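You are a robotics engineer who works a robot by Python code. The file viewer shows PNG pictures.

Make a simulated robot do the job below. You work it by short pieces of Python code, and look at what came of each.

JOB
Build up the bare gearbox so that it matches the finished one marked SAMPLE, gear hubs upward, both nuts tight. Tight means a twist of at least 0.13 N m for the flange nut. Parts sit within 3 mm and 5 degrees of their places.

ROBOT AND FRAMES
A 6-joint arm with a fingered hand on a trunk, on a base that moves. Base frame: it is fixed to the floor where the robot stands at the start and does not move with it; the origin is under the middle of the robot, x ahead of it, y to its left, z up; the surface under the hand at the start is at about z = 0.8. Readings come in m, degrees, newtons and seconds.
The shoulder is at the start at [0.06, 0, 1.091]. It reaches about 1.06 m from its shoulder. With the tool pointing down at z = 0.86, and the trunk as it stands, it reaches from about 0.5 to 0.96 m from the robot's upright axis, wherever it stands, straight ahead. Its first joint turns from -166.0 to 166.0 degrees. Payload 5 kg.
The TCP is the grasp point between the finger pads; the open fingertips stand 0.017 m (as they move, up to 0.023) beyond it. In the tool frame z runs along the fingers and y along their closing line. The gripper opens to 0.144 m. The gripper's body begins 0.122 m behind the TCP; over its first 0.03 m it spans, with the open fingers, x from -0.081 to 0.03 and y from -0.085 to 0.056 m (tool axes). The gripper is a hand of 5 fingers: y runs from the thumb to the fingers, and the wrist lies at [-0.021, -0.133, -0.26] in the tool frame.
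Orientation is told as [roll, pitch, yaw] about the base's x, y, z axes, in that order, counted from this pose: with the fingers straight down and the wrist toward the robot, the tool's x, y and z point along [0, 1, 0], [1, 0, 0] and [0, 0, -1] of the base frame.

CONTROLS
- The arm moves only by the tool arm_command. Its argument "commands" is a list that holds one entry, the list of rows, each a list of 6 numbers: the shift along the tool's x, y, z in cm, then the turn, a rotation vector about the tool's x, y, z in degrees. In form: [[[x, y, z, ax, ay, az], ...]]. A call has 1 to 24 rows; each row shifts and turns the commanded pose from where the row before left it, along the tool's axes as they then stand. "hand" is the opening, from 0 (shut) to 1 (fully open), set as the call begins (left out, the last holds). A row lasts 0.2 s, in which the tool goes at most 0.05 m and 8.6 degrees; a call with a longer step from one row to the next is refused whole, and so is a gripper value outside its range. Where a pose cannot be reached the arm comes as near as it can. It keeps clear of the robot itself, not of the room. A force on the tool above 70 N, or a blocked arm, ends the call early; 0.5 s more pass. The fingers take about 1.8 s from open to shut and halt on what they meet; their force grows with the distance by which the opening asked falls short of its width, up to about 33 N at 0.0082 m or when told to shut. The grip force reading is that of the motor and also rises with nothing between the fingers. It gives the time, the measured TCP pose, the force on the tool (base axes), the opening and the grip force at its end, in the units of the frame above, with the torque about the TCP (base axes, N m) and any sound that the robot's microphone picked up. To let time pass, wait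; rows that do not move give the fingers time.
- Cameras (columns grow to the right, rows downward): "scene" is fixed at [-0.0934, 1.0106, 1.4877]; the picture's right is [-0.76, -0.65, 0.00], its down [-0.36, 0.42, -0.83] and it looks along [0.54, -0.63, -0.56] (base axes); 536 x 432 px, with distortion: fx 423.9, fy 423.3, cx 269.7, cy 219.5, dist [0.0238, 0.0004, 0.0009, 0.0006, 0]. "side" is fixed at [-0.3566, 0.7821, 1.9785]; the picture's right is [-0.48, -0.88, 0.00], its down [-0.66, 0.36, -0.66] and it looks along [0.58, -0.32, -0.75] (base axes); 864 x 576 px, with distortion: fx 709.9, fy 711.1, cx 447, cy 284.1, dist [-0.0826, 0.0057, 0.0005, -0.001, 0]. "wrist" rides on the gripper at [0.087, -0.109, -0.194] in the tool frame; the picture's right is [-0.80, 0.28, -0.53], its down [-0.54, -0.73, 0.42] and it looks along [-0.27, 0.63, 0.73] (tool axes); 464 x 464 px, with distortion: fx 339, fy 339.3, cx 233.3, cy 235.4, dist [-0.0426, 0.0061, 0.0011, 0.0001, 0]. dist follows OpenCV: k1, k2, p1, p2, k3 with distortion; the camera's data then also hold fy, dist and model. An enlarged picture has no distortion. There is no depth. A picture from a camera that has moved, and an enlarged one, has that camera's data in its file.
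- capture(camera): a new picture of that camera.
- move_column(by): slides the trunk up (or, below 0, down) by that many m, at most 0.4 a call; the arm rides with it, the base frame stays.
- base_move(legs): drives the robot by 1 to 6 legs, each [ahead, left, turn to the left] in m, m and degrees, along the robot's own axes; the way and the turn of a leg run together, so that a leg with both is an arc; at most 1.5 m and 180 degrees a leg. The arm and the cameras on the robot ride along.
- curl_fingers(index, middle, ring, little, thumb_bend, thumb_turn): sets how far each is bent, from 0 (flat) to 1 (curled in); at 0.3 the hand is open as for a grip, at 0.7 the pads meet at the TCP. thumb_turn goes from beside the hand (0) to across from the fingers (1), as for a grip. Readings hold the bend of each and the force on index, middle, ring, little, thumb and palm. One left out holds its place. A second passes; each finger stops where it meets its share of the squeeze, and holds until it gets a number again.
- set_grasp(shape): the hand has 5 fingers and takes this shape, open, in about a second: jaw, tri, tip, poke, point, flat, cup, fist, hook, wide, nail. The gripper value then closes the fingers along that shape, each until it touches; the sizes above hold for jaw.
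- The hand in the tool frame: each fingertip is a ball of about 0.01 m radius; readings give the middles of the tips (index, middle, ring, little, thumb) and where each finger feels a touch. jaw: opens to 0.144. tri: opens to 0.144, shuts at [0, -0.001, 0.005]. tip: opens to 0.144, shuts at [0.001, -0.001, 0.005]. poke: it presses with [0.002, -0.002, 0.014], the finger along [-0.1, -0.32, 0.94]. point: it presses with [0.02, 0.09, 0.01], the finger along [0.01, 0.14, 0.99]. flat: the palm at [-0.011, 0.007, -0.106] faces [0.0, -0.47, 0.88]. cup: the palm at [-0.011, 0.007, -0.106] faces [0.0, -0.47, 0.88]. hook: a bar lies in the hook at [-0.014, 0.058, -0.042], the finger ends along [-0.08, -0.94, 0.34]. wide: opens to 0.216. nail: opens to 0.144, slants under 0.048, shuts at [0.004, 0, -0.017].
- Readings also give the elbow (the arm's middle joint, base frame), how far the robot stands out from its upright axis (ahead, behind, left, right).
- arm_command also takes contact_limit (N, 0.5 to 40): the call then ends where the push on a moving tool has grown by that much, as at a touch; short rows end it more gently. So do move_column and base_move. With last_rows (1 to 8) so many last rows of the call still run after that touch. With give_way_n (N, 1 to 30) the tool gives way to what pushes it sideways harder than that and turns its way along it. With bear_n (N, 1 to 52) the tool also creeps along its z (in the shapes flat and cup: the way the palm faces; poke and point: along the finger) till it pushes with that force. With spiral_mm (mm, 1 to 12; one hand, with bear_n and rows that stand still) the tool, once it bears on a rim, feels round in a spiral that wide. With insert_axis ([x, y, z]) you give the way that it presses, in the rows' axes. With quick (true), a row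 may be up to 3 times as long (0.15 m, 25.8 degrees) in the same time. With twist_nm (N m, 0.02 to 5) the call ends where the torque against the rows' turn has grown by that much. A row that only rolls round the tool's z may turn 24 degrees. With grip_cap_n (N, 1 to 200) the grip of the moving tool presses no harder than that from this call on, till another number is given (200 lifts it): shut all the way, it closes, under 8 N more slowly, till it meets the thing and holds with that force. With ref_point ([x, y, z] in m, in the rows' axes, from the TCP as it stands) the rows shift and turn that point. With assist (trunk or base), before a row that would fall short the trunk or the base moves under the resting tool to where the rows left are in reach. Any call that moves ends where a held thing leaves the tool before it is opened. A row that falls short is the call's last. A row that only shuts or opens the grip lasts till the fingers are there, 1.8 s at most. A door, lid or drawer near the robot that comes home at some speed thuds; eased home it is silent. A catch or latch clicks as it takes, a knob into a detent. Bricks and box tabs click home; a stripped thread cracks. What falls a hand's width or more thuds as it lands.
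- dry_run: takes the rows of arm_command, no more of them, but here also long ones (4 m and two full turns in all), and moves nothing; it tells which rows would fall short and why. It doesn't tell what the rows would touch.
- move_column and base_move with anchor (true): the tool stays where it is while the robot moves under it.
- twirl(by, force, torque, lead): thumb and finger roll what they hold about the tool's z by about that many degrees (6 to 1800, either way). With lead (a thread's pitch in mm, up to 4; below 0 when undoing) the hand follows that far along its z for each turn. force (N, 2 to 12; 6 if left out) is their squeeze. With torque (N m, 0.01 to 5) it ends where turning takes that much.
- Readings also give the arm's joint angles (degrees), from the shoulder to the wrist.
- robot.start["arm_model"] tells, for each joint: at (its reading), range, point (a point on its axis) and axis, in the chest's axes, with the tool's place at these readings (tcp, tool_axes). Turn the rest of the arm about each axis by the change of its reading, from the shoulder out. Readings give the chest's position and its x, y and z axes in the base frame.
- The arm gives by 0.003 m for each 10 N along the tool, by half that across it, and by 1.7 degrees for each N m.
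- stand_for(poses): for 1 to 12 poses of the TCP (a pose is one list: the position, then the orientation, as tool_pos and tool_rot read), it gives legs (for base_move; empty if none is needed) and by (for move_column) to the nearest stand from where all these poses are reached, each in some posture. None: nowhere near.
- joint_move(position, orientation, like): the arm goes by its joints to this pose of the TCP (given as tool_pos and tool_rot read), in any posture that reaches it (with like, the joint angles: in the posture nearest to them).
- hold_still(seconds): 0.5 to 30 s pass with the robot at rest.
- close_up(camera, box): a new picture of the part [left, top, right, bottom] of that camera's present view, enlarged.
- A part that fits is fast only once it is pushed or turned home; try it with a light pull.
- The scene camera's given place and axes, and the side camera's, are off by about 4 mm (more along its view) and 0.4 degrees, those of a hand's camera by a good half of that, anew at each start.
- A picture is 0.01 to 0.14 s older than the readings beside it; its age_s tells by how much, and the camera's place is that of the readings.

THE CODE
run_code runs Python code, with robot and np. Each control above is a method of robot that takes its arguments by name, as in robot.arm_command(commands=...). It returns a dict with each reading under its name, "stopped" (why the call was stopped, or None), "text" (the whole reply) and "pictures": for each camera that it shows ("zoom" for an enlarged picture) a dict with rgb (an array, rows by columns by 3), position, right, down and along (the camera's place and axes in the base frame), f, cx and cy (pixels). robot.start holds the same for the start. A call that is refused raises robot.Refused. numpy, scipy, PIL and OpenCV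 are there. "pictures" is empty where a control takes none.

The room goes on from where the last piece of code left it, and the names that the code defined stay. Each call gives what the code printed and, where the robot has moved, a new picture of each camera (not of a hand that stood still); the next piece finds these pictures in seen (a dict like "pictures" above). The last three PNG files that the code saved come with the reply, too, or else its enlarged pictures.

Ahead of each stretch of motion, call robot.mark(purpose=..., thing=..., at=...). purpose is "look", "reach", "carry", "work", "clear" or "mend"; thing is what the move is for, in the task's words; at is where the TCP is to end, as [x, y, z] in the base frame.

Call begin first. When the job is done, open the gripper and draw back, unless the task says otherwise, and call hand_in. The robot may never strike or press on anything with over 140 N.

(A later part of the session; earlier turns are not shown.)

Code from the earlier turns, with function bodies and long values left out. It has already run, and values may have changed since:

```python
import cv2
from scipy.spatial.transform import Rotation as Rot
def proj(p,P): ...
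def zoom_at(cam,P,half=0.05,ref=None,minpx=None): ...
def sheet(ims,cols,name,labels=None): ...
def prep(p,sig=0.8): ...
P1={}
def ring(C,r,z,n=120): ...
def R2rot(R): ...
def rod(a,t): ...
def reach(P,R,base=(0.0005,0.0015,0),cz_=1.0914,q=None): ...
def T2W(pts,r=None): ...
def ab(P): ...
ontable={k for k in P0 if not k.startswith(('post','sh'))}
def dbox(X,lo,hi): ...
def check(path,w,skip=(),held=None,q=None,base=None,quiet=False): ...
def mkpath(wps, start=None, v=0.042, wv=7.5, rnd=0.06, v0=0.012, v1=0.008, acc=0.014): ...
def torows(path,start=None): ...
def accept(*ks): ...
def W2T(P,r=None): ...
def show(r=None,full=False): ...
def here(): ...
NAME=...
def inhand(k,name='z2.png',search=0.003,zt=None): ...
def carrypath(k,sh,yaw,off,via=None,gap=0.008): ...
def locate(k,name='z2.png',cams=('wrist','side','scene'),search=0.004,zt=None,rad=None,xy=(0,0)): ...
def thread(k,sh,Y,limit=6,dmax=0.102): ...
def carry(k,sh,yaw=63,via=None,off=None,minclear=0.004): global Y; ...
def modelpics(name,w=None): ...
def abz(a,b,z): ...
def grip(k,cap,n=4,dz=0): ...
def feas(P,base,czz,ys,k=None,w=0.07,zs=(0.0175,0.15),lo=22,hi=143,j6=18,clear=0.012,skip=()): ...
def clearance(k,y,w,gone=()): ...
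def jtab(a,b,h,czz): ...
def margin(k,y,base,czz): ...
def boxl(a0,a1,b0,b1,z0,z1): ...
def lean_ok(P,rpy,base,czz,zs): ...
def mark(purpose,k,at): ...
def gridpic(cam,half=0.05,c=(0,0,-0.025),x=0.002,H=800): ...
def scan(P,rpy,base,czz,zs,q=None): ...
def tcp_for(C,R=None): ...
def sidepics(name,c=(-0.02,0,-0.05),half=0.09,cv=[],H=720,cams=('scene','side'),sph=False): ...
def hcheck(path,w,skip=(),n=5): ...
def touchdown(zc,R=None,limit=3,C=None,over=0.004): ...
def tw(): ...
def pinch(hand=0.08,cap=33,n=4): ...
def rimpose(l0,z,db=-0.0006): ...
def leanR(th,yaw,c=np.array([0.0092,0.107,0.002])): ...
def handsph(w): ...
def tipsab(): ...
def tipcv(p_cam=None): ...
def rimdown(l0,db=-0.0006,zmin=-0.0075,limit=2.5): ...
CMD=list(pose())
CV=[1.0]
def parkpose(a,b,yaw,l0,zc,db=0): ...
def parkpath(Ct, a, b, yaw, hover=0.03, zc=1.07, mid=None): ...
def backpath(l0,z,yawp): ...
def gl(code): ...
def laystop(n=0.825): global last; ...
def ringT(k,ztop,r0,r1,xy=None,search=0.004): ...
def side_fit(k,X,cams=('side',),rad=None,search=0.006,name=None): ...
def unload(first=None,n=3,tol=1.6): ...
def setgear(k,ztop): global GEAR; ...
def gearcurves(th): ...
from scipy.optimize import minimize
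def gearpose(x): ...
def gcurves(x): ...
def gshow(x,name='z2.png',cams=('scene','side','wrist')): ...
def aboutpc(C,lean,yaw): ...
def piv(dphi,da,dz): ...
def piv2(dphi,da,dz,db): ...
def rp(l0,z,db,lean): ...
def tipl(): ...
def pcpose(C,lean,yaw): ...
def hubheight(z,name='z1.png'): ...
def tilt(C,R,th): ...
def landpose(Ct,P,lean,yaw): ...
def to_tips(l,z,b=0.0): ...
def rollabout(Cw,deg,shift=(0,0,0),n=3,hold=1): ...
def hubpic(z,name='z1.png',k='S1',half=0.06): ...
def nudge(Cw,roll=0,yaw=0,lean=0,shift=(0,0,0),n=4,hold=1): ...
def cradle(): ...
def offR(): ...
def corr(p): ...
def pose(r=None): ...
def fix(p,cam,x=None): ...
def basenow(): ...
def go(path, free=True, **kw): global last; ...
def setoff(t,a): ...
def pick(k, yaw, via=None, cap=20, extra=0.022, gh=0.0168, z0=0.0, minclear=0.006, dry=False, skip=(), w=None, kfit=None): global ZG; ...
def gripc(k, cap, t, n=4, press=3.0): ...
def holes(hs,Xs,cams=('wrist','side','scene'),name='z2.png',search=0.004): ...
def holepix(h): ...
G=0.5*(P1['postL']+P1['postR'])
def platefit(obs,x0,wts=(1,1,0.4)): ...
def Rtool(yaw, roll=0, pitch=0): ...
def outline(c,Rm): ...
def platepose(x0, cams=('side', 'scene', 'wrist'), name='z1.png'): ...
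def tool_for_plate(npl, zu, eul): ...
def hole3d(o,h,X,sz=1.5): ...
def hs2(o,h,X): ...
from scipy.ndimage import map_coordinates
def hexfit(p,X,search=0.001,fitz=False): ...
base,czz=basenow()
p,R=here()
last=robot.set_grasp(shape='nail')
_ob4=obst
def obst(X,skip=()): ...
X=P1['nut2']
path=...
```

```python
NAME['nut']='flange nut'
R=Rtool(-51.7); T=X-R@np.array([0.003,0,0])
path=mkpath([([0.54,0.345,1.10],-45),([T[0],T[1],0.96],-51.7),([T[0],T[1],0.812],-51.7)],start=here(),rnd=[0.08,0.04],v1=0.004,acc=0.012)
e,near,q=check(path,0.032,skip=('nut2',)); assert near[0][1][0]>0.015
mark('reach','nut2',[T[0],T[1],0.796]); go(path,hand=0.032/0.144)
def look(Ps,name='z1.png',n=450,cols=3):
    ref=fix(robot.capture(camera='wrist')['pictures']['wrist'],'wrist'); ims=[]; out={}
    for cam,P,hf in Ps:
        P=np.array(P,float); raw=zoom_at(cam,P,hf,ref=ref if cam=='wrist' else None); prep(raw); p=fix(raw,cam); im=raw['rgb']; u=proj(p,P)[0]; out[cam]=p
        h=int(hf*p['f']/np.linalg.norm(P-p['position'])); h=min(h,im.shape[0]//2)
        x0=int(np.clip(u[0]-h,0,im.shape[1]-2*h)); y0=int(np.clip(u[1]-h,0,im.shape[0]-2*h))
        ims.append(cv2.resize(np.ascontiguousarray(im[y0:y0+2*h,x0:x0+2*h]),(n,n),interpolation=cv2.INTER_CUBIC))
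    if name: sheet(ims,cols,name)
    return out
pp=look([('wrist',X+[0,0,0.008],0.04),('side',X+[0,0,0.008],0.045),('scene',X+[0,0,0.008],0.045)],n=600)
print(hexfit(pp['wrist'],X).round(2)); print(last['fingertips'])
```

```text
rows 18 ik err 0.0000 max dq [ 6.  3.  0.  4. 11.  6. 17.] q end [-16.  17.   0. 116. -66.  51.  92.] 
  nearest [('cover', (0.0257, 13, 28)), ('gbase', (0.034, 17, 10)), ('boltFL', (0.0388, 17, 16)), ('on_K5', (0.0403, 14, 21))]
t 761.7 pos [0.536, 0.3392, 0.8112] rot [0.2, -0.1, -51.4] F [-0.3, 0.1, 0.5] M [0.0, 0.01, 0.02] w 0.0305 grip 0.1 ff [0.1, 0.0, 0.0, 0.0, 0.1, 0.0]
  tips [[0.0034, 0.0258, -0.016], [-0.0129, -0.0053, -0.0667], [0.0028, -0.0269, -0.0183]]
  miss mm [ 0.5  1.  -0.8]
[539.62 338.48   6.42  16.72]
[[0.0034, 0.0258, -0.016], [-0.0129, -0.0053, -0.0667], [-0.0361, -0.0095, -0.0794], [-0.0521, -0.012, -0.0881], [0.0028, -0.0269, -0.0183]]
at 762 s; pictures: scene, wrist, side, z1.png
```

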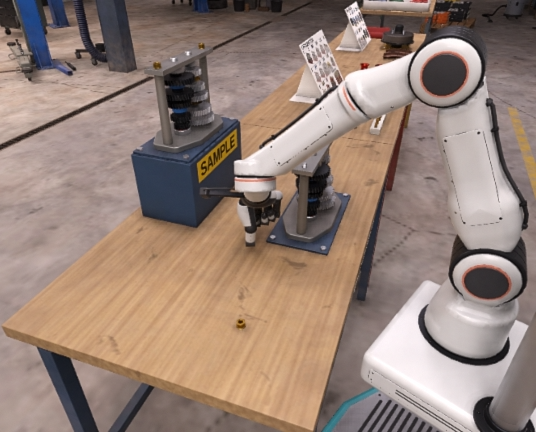

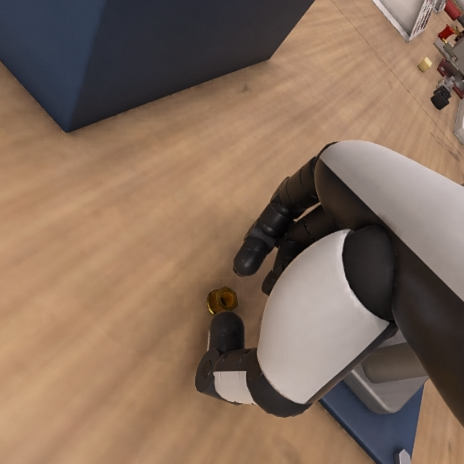

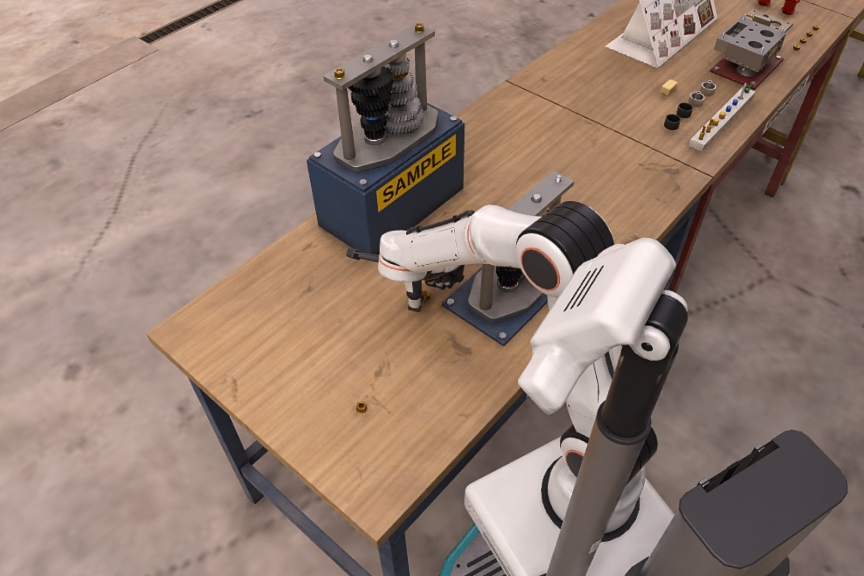

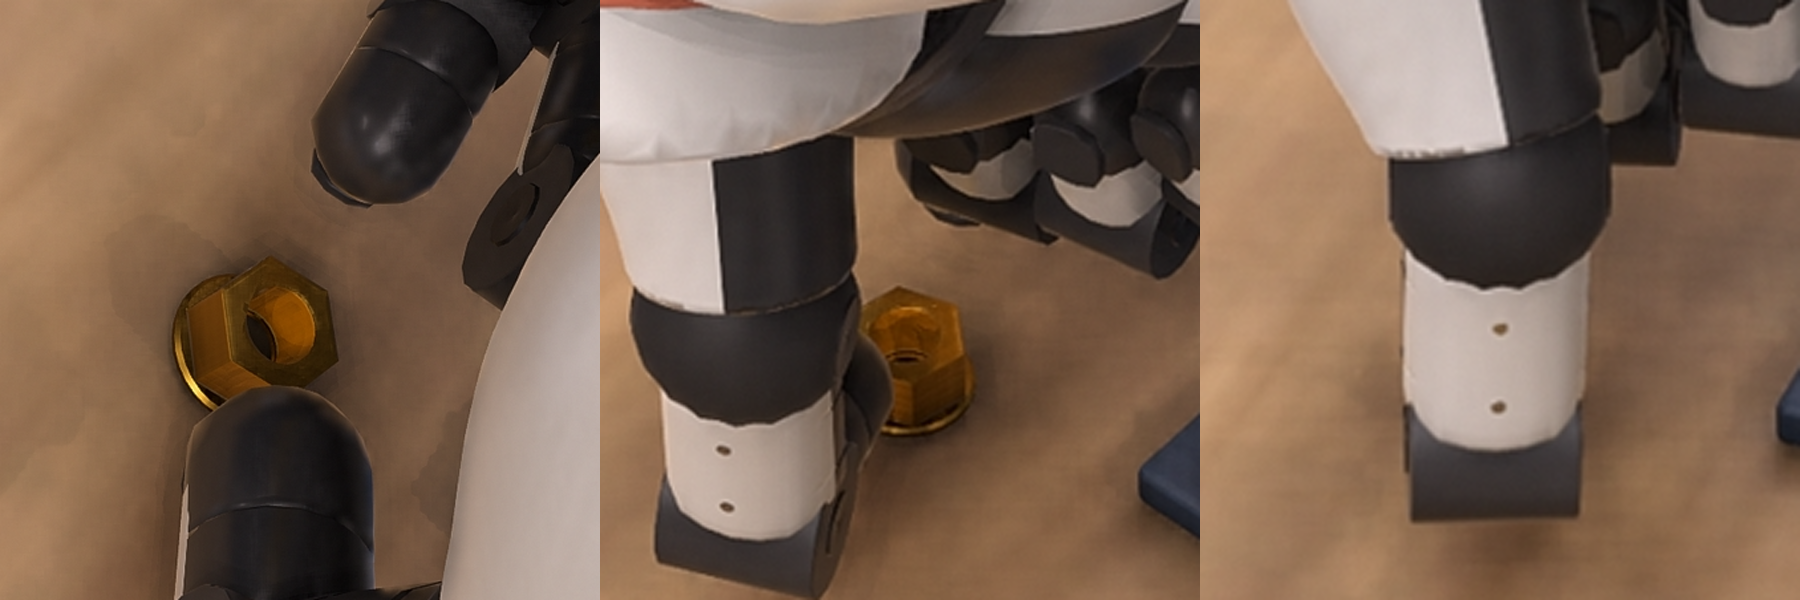

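```python
def nutpinch(k,c,cap=6):
    global last
    t=W2T(c); ft=np.array(last['fingertips']); m=(ft[0]+ft[4])/2; print('nut in tool',(t*1000).round(1),'mid',(m*1000).round(1))
    p,R=here(); d=R@np.array([t[0]-0.0032,t[1]+0.0004,0]); d[2]=0
    zs=np.concatenate([np.linspace(p[2],0.799,4)[1:],0.799-0.0012*np.arange(1,9)])
    path=[(np.array([*(p[:2]+d[:2]*min(1,(i+1)/2)),z]),R) for i,z in enumerate(zs)]
    mark('reach',k,[*path[-1][0][:2],0.794]); go(path,free=False,contact_limit=2.0); print(tw())
    return last
hf=hexfit(pp['wrist'],X); c=np.array([hf[0]/1000,hf[1]/1000,X[2]])
nutpinch('nut2',c)
pp=look([('wrist',X,0.035),('side',X,0.045)],n=600,cols=2)
hf=hexfit(pp['wrist'],X); print(hf.round(2),(W2T(np.array([hf[0]/1000,hf[1]/1000,X[2]]))*1000).round(1),last['fingertips'])
```

```text
nut in tool [ 2.5  0.6 -1.1] mid [  3.1  -0.6 -17.2]
t 764.1 pos [0.5374, 0.3383, 0.7947] rot [0.2, -0.1, -51.4] F [0.3, 0.7, 1.3] M [-0.02, -0.02, 0.0] w 0.0318 grip 0.1 ff [1.3, 0.1, 0.0, 0.0, 0.0, 0.0]
  >> touch: [[0.0078, 0.021, -0.0048], -, -, -, -]
  >> stopped in row 10: the force on the tool changed by as much as was asked; the commanded pose now lies on the row's line, as far along as the tool got
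  miss mm [1.6 0.9 5.3]
[[0.5578, 0.3249, 0.7996], None, None, None, None]
[538.41 337.39   7.26  16.87] [  0.4  -0.8 -17.6] [[0.0034, 0.0258, -0.016], [-0.0129, -0.0053, -0.0667], [-0.0361, -0.0095, -0.0794], [-0.0521, -0.012, -0.0881], [0.0028, -0.0269, -0.0183]]
at 764 s; pictures: scene, wrist, side, z1.png
```

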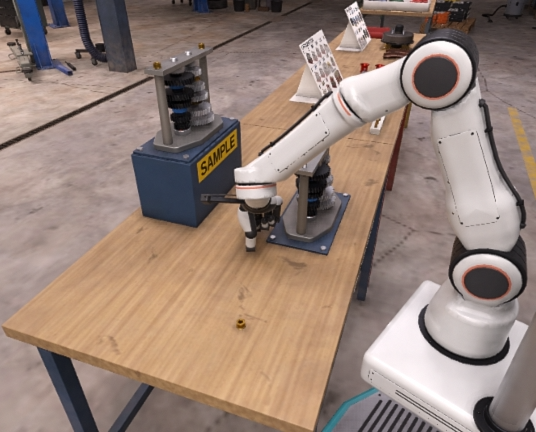

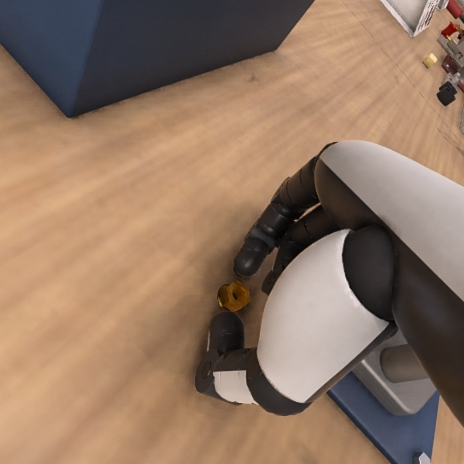

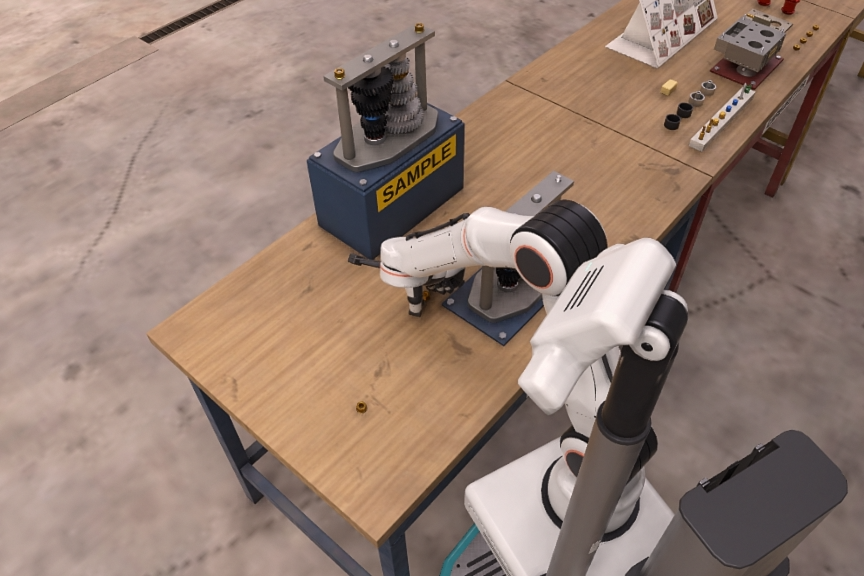

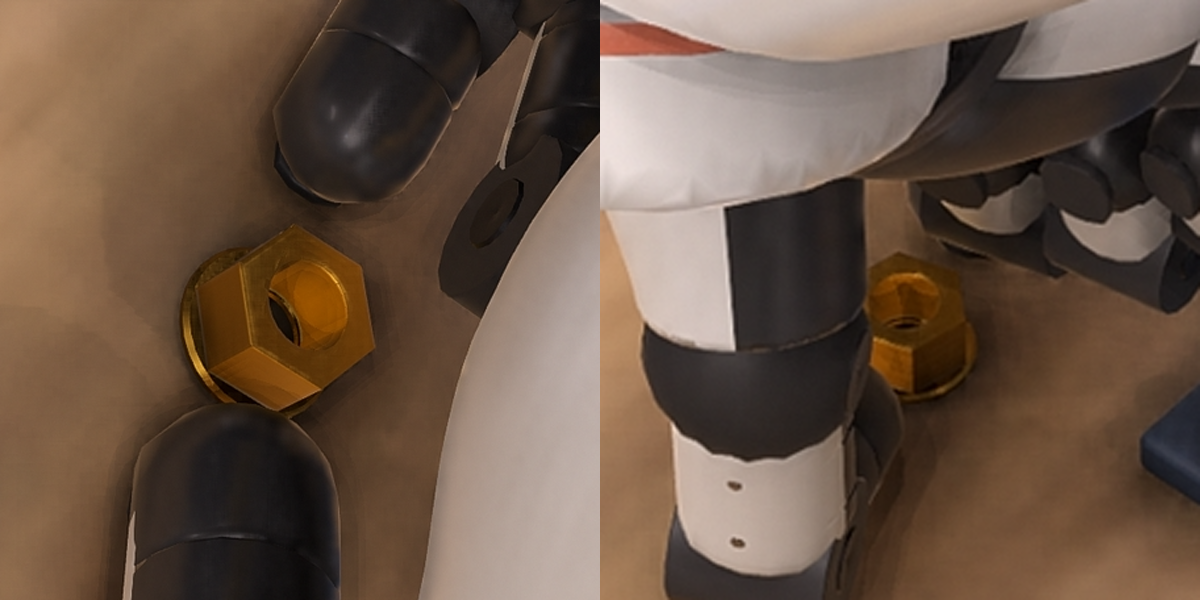

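```python
def sync():
    CMD[0],CMD[1]=pose(); CV[0]=1.0
last=robot.arm_command(commands=[[[-0.2,-0.03,0,0,0,0]]+[[0]*6]*4],hand=0,grip_cap_n=6,bear_n=3); show(full=True); sync(); print(tw())
pp=look([('wrist',X,0.035),('side',X,0.045)],n=600,cols=2)
hf=hexfit(pp['wrist'],X); print(hf.round(2),(W2T(np.array([hf[0]/1000,hf[1]/1000,X[2]]))*1000).round(1),last['fingertips'])
```

```text
t 765.6 pos [0.5354, 0.3355, 0.7936] rot [0.2, -0.1, -51.4] F [0.0, 0.2, 1.5] M [0.05, 0.0, 0.05] w 0.0138 grip 6.0 ff [5.0, 0.0, 0.1, 0.0, 4.1, 0.0]
  tips [[0.0039, 0.0156, -0.016], [-0.0129, -0.0044, -0.0717], [0.0034, -0.0199, -0.0179]]
  >> mean force: [0.24, -0.41, 1.95]
  >> touch: [[0.0058, 0.008, -0.0106], -, -, -, [0.0041, -0.011, -0.0133]]
[[0.5462, 0.331, 0.8042], None, None, None, [0.533, 0.3449, 0.8069]]
[539.22 338.16   9.18  16.4 ] [  4.8  -1.9 -18.7] [[0.0039, 0.0156, -0.016], [-0.0129, -0.0044, -0.0717], [-0.0363, -0.0096, -0.0826], [-0.051, -0.0109, -0.0909], [0.0034, -0.0199, -0.0179]]
at 766 s; pictures: scene, wrist, side, z1.png
```

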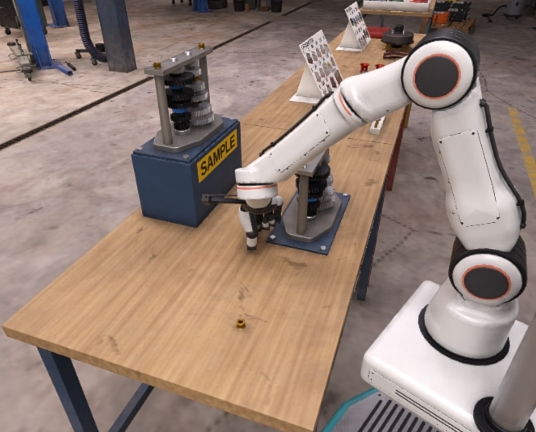

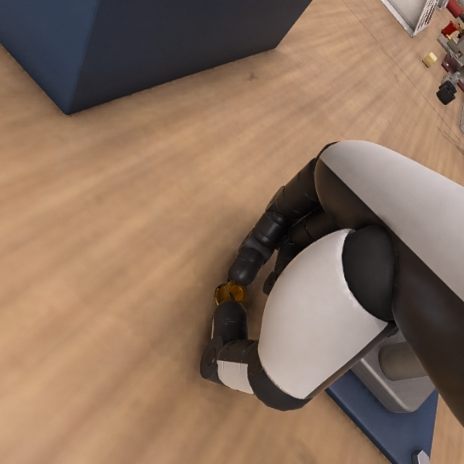

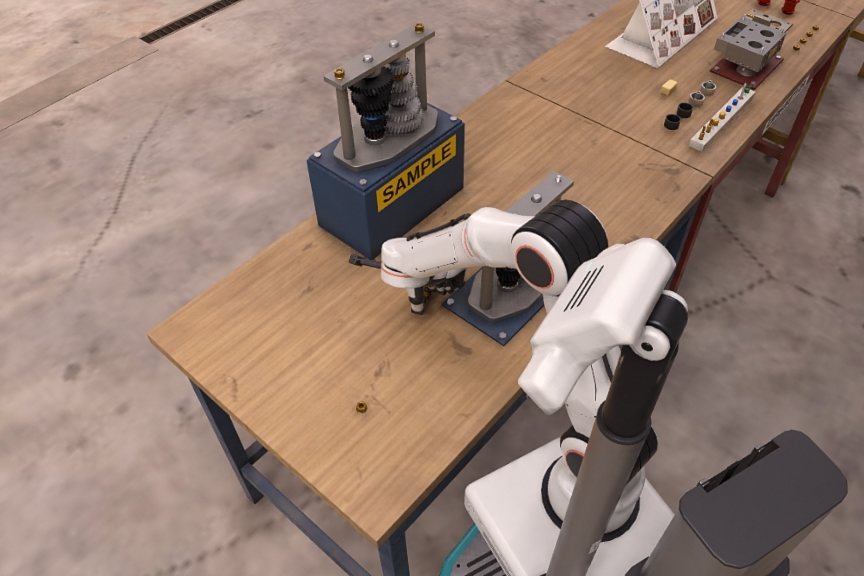

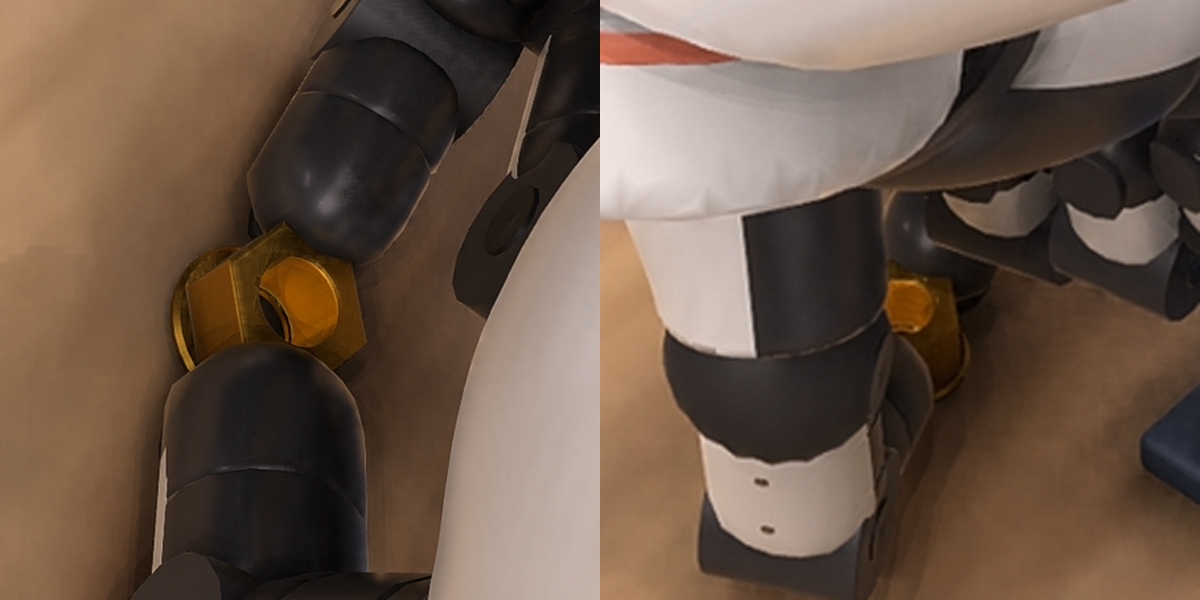

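```python
ontable.discard('nut2')
nt=np.array([0.0045,-0.002,0]); yawL=25
def over(k,yaw,z,nt): 
    T=P1[k]-Rtool(yaw)@np.array([nt[0],nt[1],0]); return [T[0],T[1],z]
p,R=here(); E=over('postL',yawL,1.033,nt)
lift=[(p+[0,0,z],R) for z in (0.005,0.013,0.021)]
path=lift+mkpath([([p[0],p[1],0.97],-50),([0.525,0.325,1.085],-22),([E[0],E[1],1.085],yawL),(E,yawL)],start=lift[-1],rnd=[0.05,0.06,0.035],v0=0.012,v1=0.003,acc=0.011)
e,near,q=check(path,0.017,skip=('nut2',)); print(check(path[:-5],0.017,skip=('nut2',),quiet=True)[1])
assert e<1e-3 and len(path)<=24
mark('carry','nut2',E); go(path); print(last['fingertips'])
Xn=T2W([nt[0],nt[1],-0.0185])[0]
pp=look([('wrist',Xn-[0,0,0.012],0.035),('side',Xn-[0,0,0.012],0.035),('scene',Xn-[0,0,0.012],0.035)],n=600,cols=3)
```

```text
rows 21 ik err 0.0000 max dq [ 5.  4.  0.  3. 10.  5. 17.] q end [ 21. -13.   0. 116.  16.  63. -78.] 
  nearest [('postL', (0.01, 20, 10)), ('cover', (0.0155, 20, 0)), ('gbase', (0.0252, 0, 10)), ('boltFL', (0.0252, 0, 16))]
[('cover', (0.0247, 5, 28)), ('gbase', (0.0252, 0, 10)), ('boltFL', (0.0252, 0, 16)), ('on_K5', (0.0375, 5, 21))]
t 770.3 pos [0.4406, 0.2455, 1.0347] rot [0.0, 0.5, 25.2] F [-0.4, -0.1, -0.7] M [0.03, -0.01, 0.0] w 0.0125 grip 5.7 ff [5.3, 0.1, 0.0, 0.0, 5.4, 0.0]
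  >> touch: [[0.0045, 0.0077, -0.0102], -, -, -, [0.0037, -0.0112, -0.0142]]
  miss mm [-0.7  0.   1.7]
[[0.004, 0.0148, -0.0159], [-0.0119, -0.0035, -0.083], [-0.0352, -0.0064, -0.0929], [-0.0518, -0.0078, -0.0997], [0.0026, -0.0189, -0.0174]]
at 770 s; pictures: scene, wrist, side, z1.png
```

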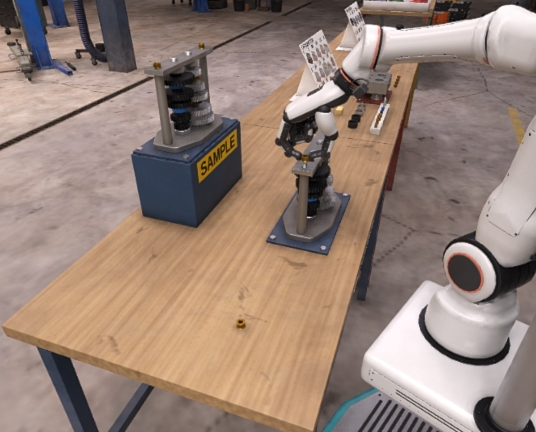

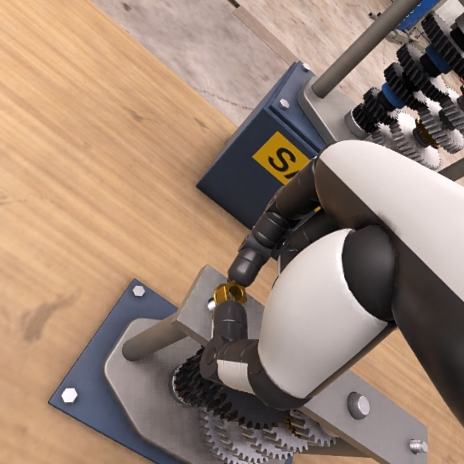

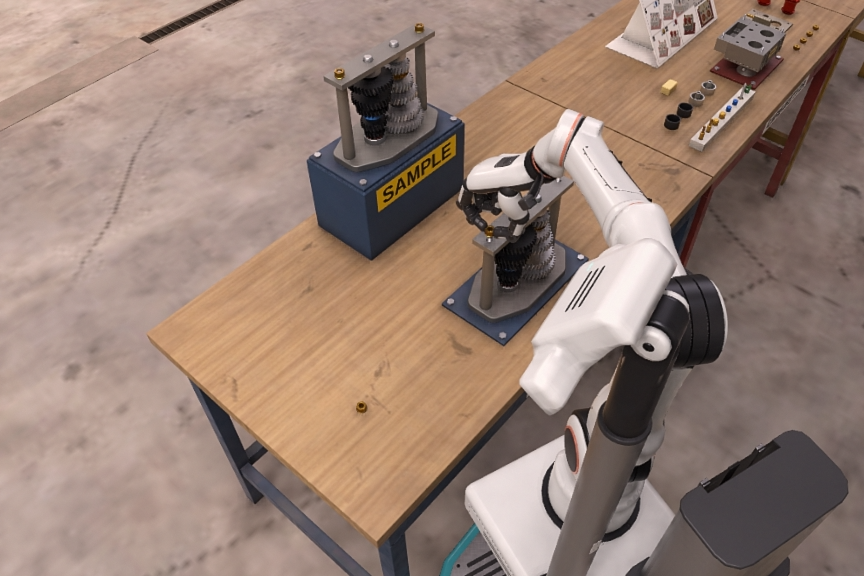

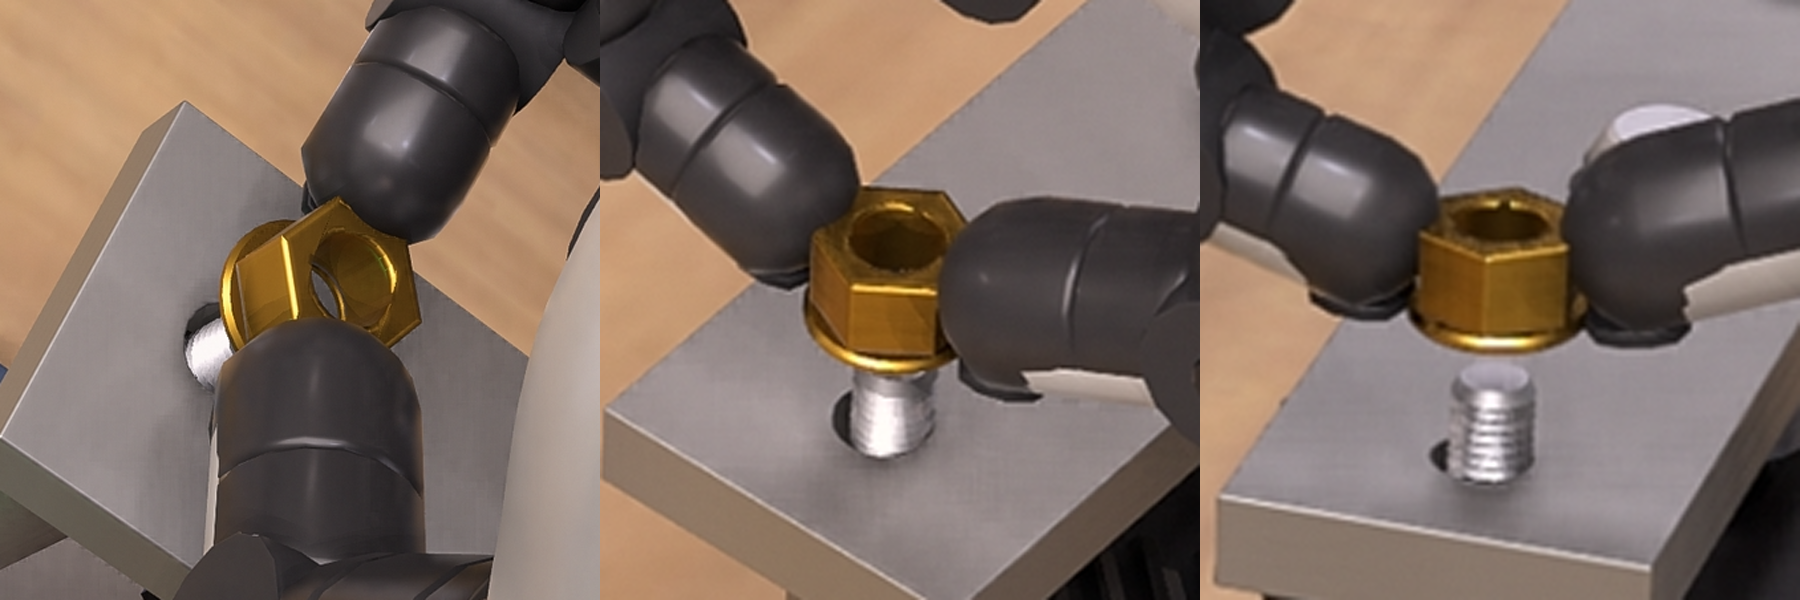

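```python
def nutmodel(x,af=0.0168,h=0.012):
    # x: top centre (mm), phi, tilt about base x, y (deg); returns curves
    C=np.array(x[:3])/1000; Q=Rot.from_rotvec(np.radians([x[4],x[5],0])).as_matrix(); cs=[]
    V=[np.array([np.cos(np.radians(x[3]+30+60*i)),np.sin(np.radians(x[3]+30+60*i)),0])*af/2/np.cos(np.pi/6) for i in range(7)]
    for i in range(6): cs.append(('top',np.linspace(V[i],V[i+1],14)))
    for i in range(6): cs.append(('v',np.linspace(V[i]+[0,0,-0.0005],V[i]+[0,0,-0.009],12)))
    t=np.linspace(0,2*np.pi,73); cs.append(('fl',np.stack([0.0106*np.cos(t),0.0106*np.sin(t),-h+0.0004+0*t],1)))
    return [(k,c@Q.T+C) for k,c in cs]
def shownut(pp,x,name='z2.png',hf=0.025,n=600,extra=()):
    ims=[]
    for cam,p in pp.items():
        P=np.array(x[:3])/1000-[0,0,0.01]; im=p['rgb']; u=proj(p,P)[0]
        h=int(hf*p['f']/np.linalg.norm(P-p['position'])); h=min(h,im.shape[0]//2)
        x0=int(np.clip(u[0]-h,0,im.shape[1]-2*h)); y0=int(np.clip(u[1]-h,0,im.shape[0]-2*h))
        I=cv2.resize(np.ascontiguousarray(im[y0:y0+2*h,x0:x0+2*h]),(n,n),interpolation=cv2.INTER_CUBIC); s=n/(2*h)
        for k,c in nutmodel(x)+[('e',e) for e in extra]:
            uu=((proj(p,c)-[x0,y0]+0.5)*s-0.5)*16; cv2.polylines(I,[uu.astype(np.int32)],False,(0,255,0) if k!='e' else (255,0,255),1,cv2.LINE_AA,4)
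        ims.append(I)
    sheet(ims,len(ims),name)
def tri_top(pp,X0):
    oo={}; ph=[]
    for cam,p in pp.items():
        hf=hexfit(p,X0); oo['n',cam]=(np.array([hf[0]/1000,hf[1]/1000,X0[2]]),p); ph.append(hf[2]); print(cam,hf.round(2))
    Y_,res=hole3d(oo,'n',X0,3); print(Y_.round(4),res); return Y_,ph
Yn,ph=tri_top(pp,Xn); Yn,ph=tri_top(pp,Yn)
print('offset mm',((Yn-P1['postL'])*1000).round(1),'in tool',(W2T(Yn)*1000).round(1))
shownut(pp,[*(Yn*1000),np.median(ph),0,0],extra=[ring(P1['postL'],0.004,1.0315),ring(P1['postL'],0.005,1.021)])
```

```text
wrist [437.44 247.15  26.54  16.87]
side [438.01 247.94  34.51  13.43]
scene [437.23 249.5   31.25  13.62]
[0.439  0.2472 1.0519] [0.5, 0.1, 0.1]
wrist [438.09 247.09  24.38  16.37]
side [439.22 247.31  56.65  13.58]
scene [438.83 247.21  31.25  13.66]
[0.4389 0.2473 1.052 ] [0.8, 0.2, 0.2]
offset mm [ 0.5 -0.1 20.5] in tool [  3.9  -1.1 -17.3]
at 770 s; pictures: z2.png
```

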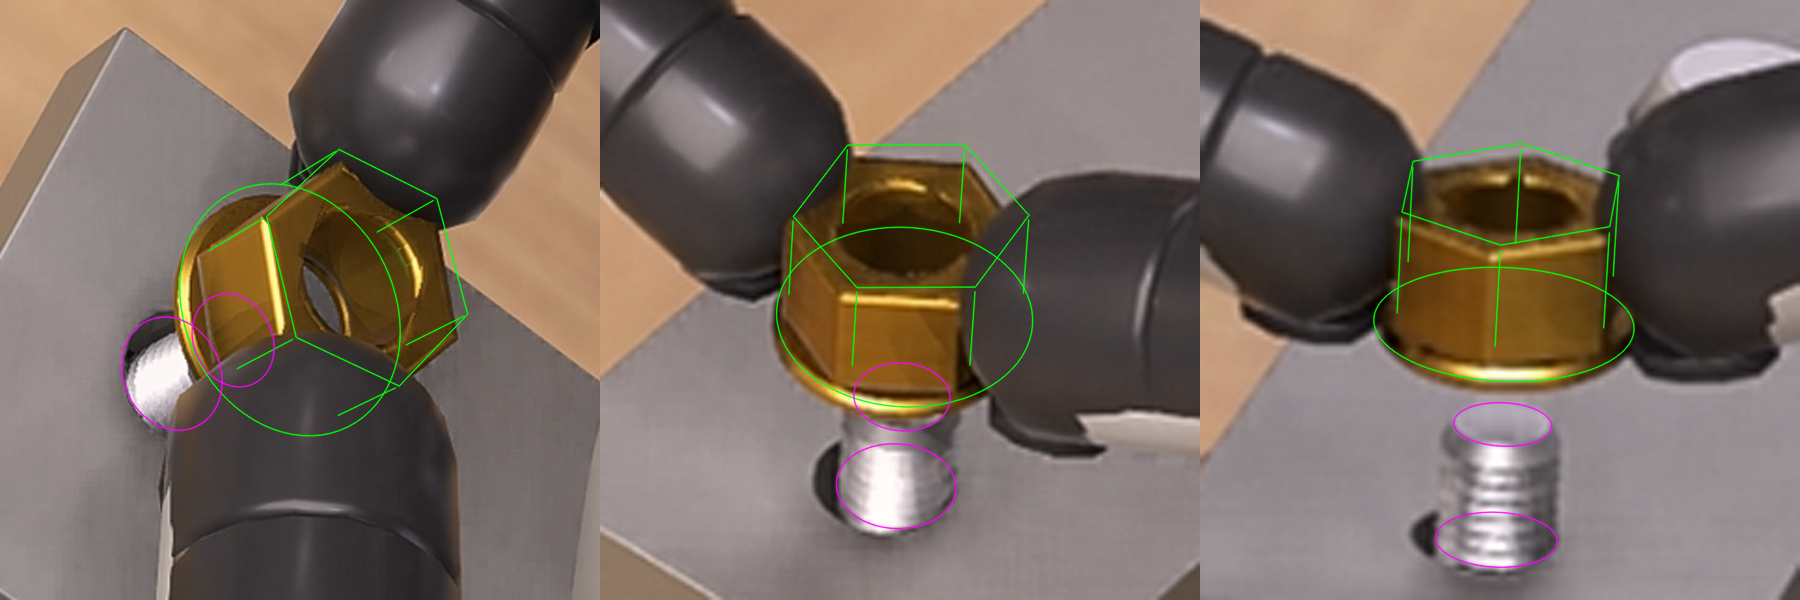

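```python
from scipy.optimize import least_squares
def panelmap(p,x,hf=0.025,n=600):
    P=np.array(x[:3])/1000-[0,0,0.01]; im=p['rgb']; u=proj(p,P)[0]
    h=int(hf*p['f']/np.linalg.norm(P-p['position'])); h=min(h,im.shape[0]//2)
    x0=int(np.clip(u[0]-h,0,im.shape[1]-2*h)); y0=int(np.clip(u[1]-h,0,im.shape[0]-2*h)); s=n/(2*h)
    return lambda c: (proj(p,c)-[x0,y0]+0.5)*s-0.5
def corners(x,dz=0,af=0.0168):
    C=np.array(x[:3])/1000; Q=Rot.from_rotvec(np.radians([x[4],x[5],0])).as_matrix()
    return np.array([[np.cos(np.radians(x[3]+30+60*i))*af/1.732,np.sin(np.radians(x[3]+30+60*i))*af/1.732,dz] for i in range(6)])@Q.T+C
def fitcorners(pp,x0,top,low={},xs=None):
    mp={c:panelmap(p,x0 if xs is None else xs) for c,p in pp.items()}; items=[]
    for dz,D in ((0,top),(-0.0102,low)):
        for c,pts in D.items():
            U=mp[c](corners(x0,dz))
            for q_ in pts: items.append((c,dz,int(np.argmin(np.linalg.norm(U-q_,axis=1))),np.array(q_,float)))
    def res(y):
        r=[mp[c](corners(y[:6],dz,y[8]/1000))[i]-q_+(y[6:8] if c=='wrist' else 0) for c,dz,i,q_ in items]
        return np.concatenate(r+[y[6:8]*0.1])
    r=least_squares(res,np.array([*x0,0,0,16.8]),loss='soft_l1',f_scale=3); print(r.x.round(2),'rms px',np.sqrt(np.mean(r.fun**2)).round(1)); return r.x
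x0=np.array([*(Yn*1000),27,0,0])
xf=fitcorners(pp,x0,{'wrist':[(342,163),(266,220),(286,340),(441,232),(456,340)],'side':[(365,162),(183,232),(239,298),(360,301)],'scene':[(325,158),(295,257),(196,220),(406,235)]},{'wrist':[(198,258)],'side':[(239,384),(355,388)],'scene':[(292,366)]})
Q=Rot.from_rotvec(np.radians([xf[4],xf[5],0])).as_matrix(); bot=xf[:3]/1000+Q@[0,0,-0.012]
print('bottom centre off stud mm',((bot-P1['postL'])*1000).round(1))
shownut(pp,xf[:6],extra=[ring(P1['postL'],0.004,1.0315),ring(P1['postL'],0.005,1.021)])
```

```text
[4.37890e+02 2.48690e+02 1.05187e+03 2.65100e+01 1.70000e-01 2.57000e+00
 1.52200e+01 2.05900e+01 1.68700e+01] rms px 3.3
bottom centre off stud mm [-1.1  1.3  8.4]
at 770 s; pictures: z2.png
```

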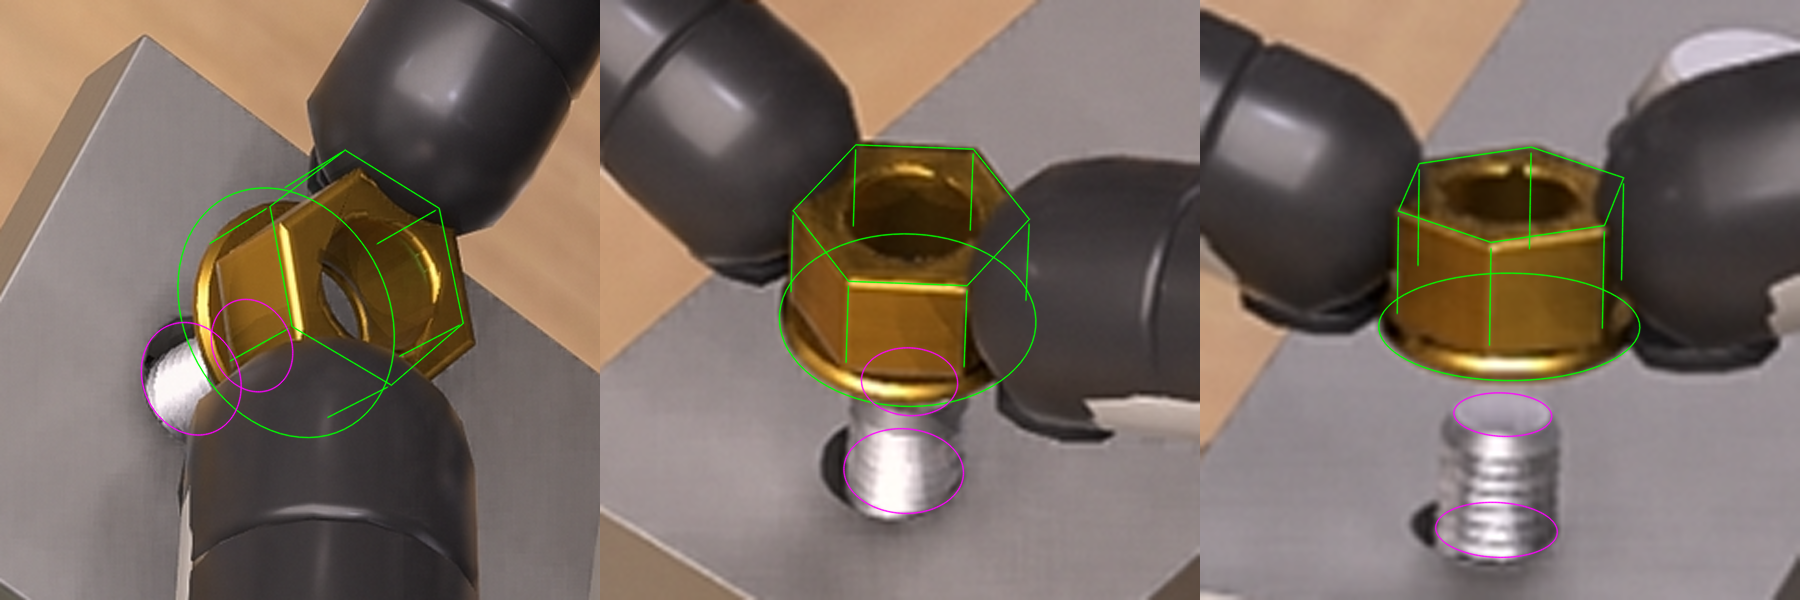

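```python
p,R=here(); Cw=bot.copy(); out=[]
zs=[0.002,0.004,0.006,0.0072,0.0082,0.009,0.0098,0.0106,0.0114,0.0122,0.013]
for i,z in enumerate(zs):
    t=min(1,(i+1)/3); Q=rod(np.array([0,1.,0]),np.radians(-1.4*t))
    out.append((Cw+Q@(p-Cw)+t*np.array([0.0009,-0.0011,0])+[0,0,-z],Q@R))
mark('carry','nut2',out[-3][0]); go(out,free=False,contact_limit=1.5); print(last['fingertips'])
Xn=np.array([P1['postL'][0],P1['postL'][1],1.042])
pp=look([('wrist',Xn-[0,0,0.01],0.035),('side',Xn-[0,0,0.01],0.035),('scene',Xn-[0,0,0.01],0.035)],name=None)
shownut(pp,[*(Xn*1000),26.5,0,0],extra=[ring(P1['postL'],0.005,1.021)])
```

```text
t 773.1 pos [0.4422, 0.2448, 1.0217] rot [-0.6, -0.8, 25.1] F [-0.2, -1.3, 0.5] M [-0.03, 0.01, 0.0] w 0.0126 grip 6.1 ff [5.1, 0.0, 0.0, 0.0, 5.9, 0.0]
  >> touch: [[0.0042, 0.0081, -0.0102], -, -, -, [0.0033, -0.0114, -0.013]]
  >> stopped in row 11: the force on the tool changed by as much as was asked; the commanded pose now lies on the row's line, as far along as the tool got
  miss mm [0.2 0.4 0.7]
[[0.004, 0.0148, -0.0159], [-0.0119, -0.0035, -0.083], [-0.0352, -0.0064, -0.0929], [-0.0518, -0.0078, -0.0997], [0.0029, -0.0207, -0.0174]]
at 773 s; pictures: scene, wrist, side, z2.png
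```

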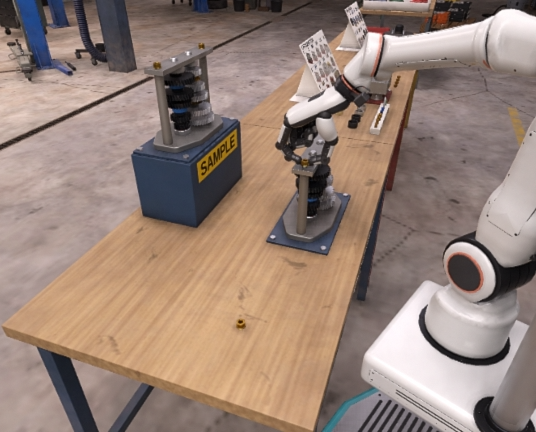

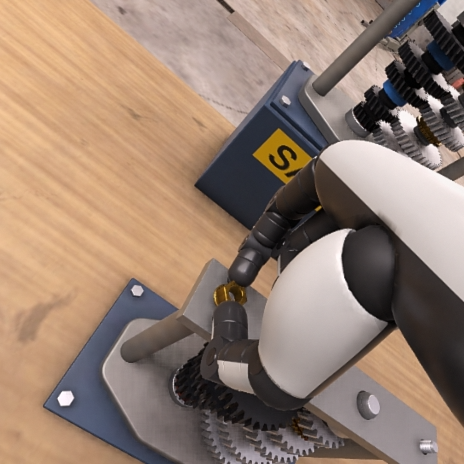

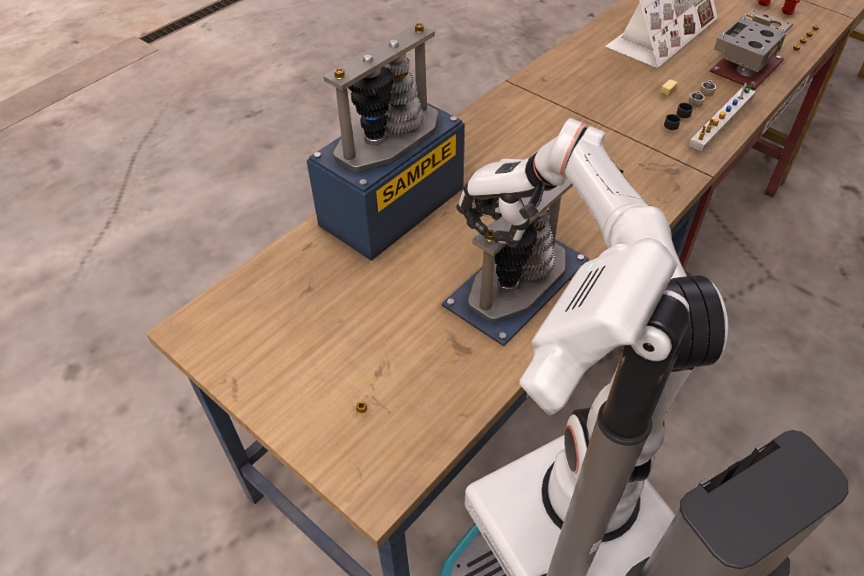

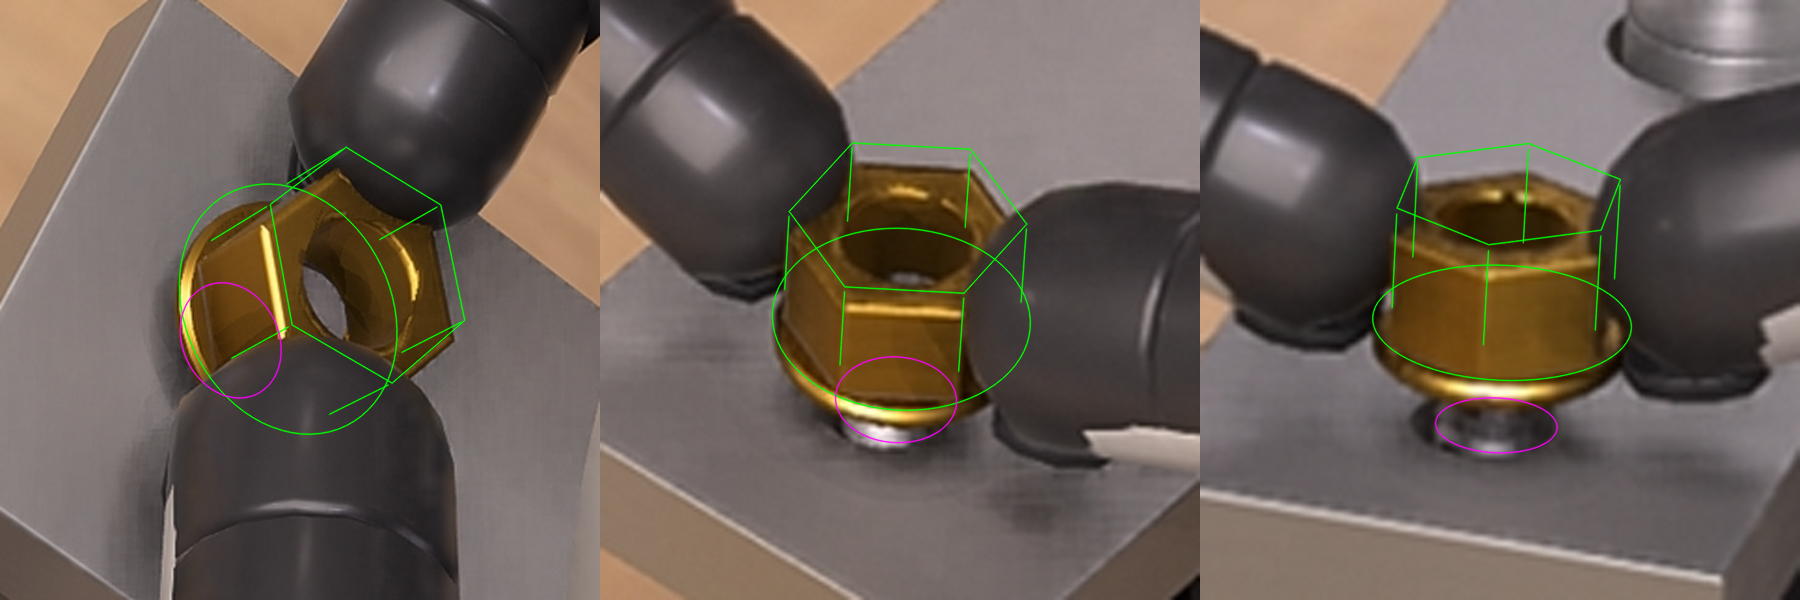

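```python
p,R=here(); mark('work','nut2',p+[0,0,-0.006])
last=robot.twirl(by=540,force=6,lead=1.5); show(full=True); sync()
def nutview(k,z,ph=26.5):
    Xn=np.array([P1[k][0],P1[k][1],z])
    pp=look([('wrist',Xn-[0,0,0.01],0.035),('side',Xn-[0,0,0.01],0.035),('scene',Xn-[0,0,0.01],0.035)],name=None)
    shownut(pp,[*(Xn*1000),ph,0,0],extra=[ring(P1[k],0.0106,1.021)]); return pp
pp=nutview('postL',1.037)
```

```text
t 801.4 pos [0.4409, 0.2457, 1.0196] rot [-0.6, -0.8, 25.1] F [-0.2, -1.2, 0.3] M [-0.03, 0.0, 0.03] w 0.0197 grip 0.1 ff [0.0, 0.0, 0.1, 0.0, 0.0, 0.1]
  tips [[0.0083, 0.0196, -0.0159], [-0.012, -0.0056, -0.072], [-0.003, -0.0233, -0.0167]]
  >> fingers rolled: 540.0
  >> strokes: 14
at 801 s; pictures: scene, wrist, side, z2.png
```

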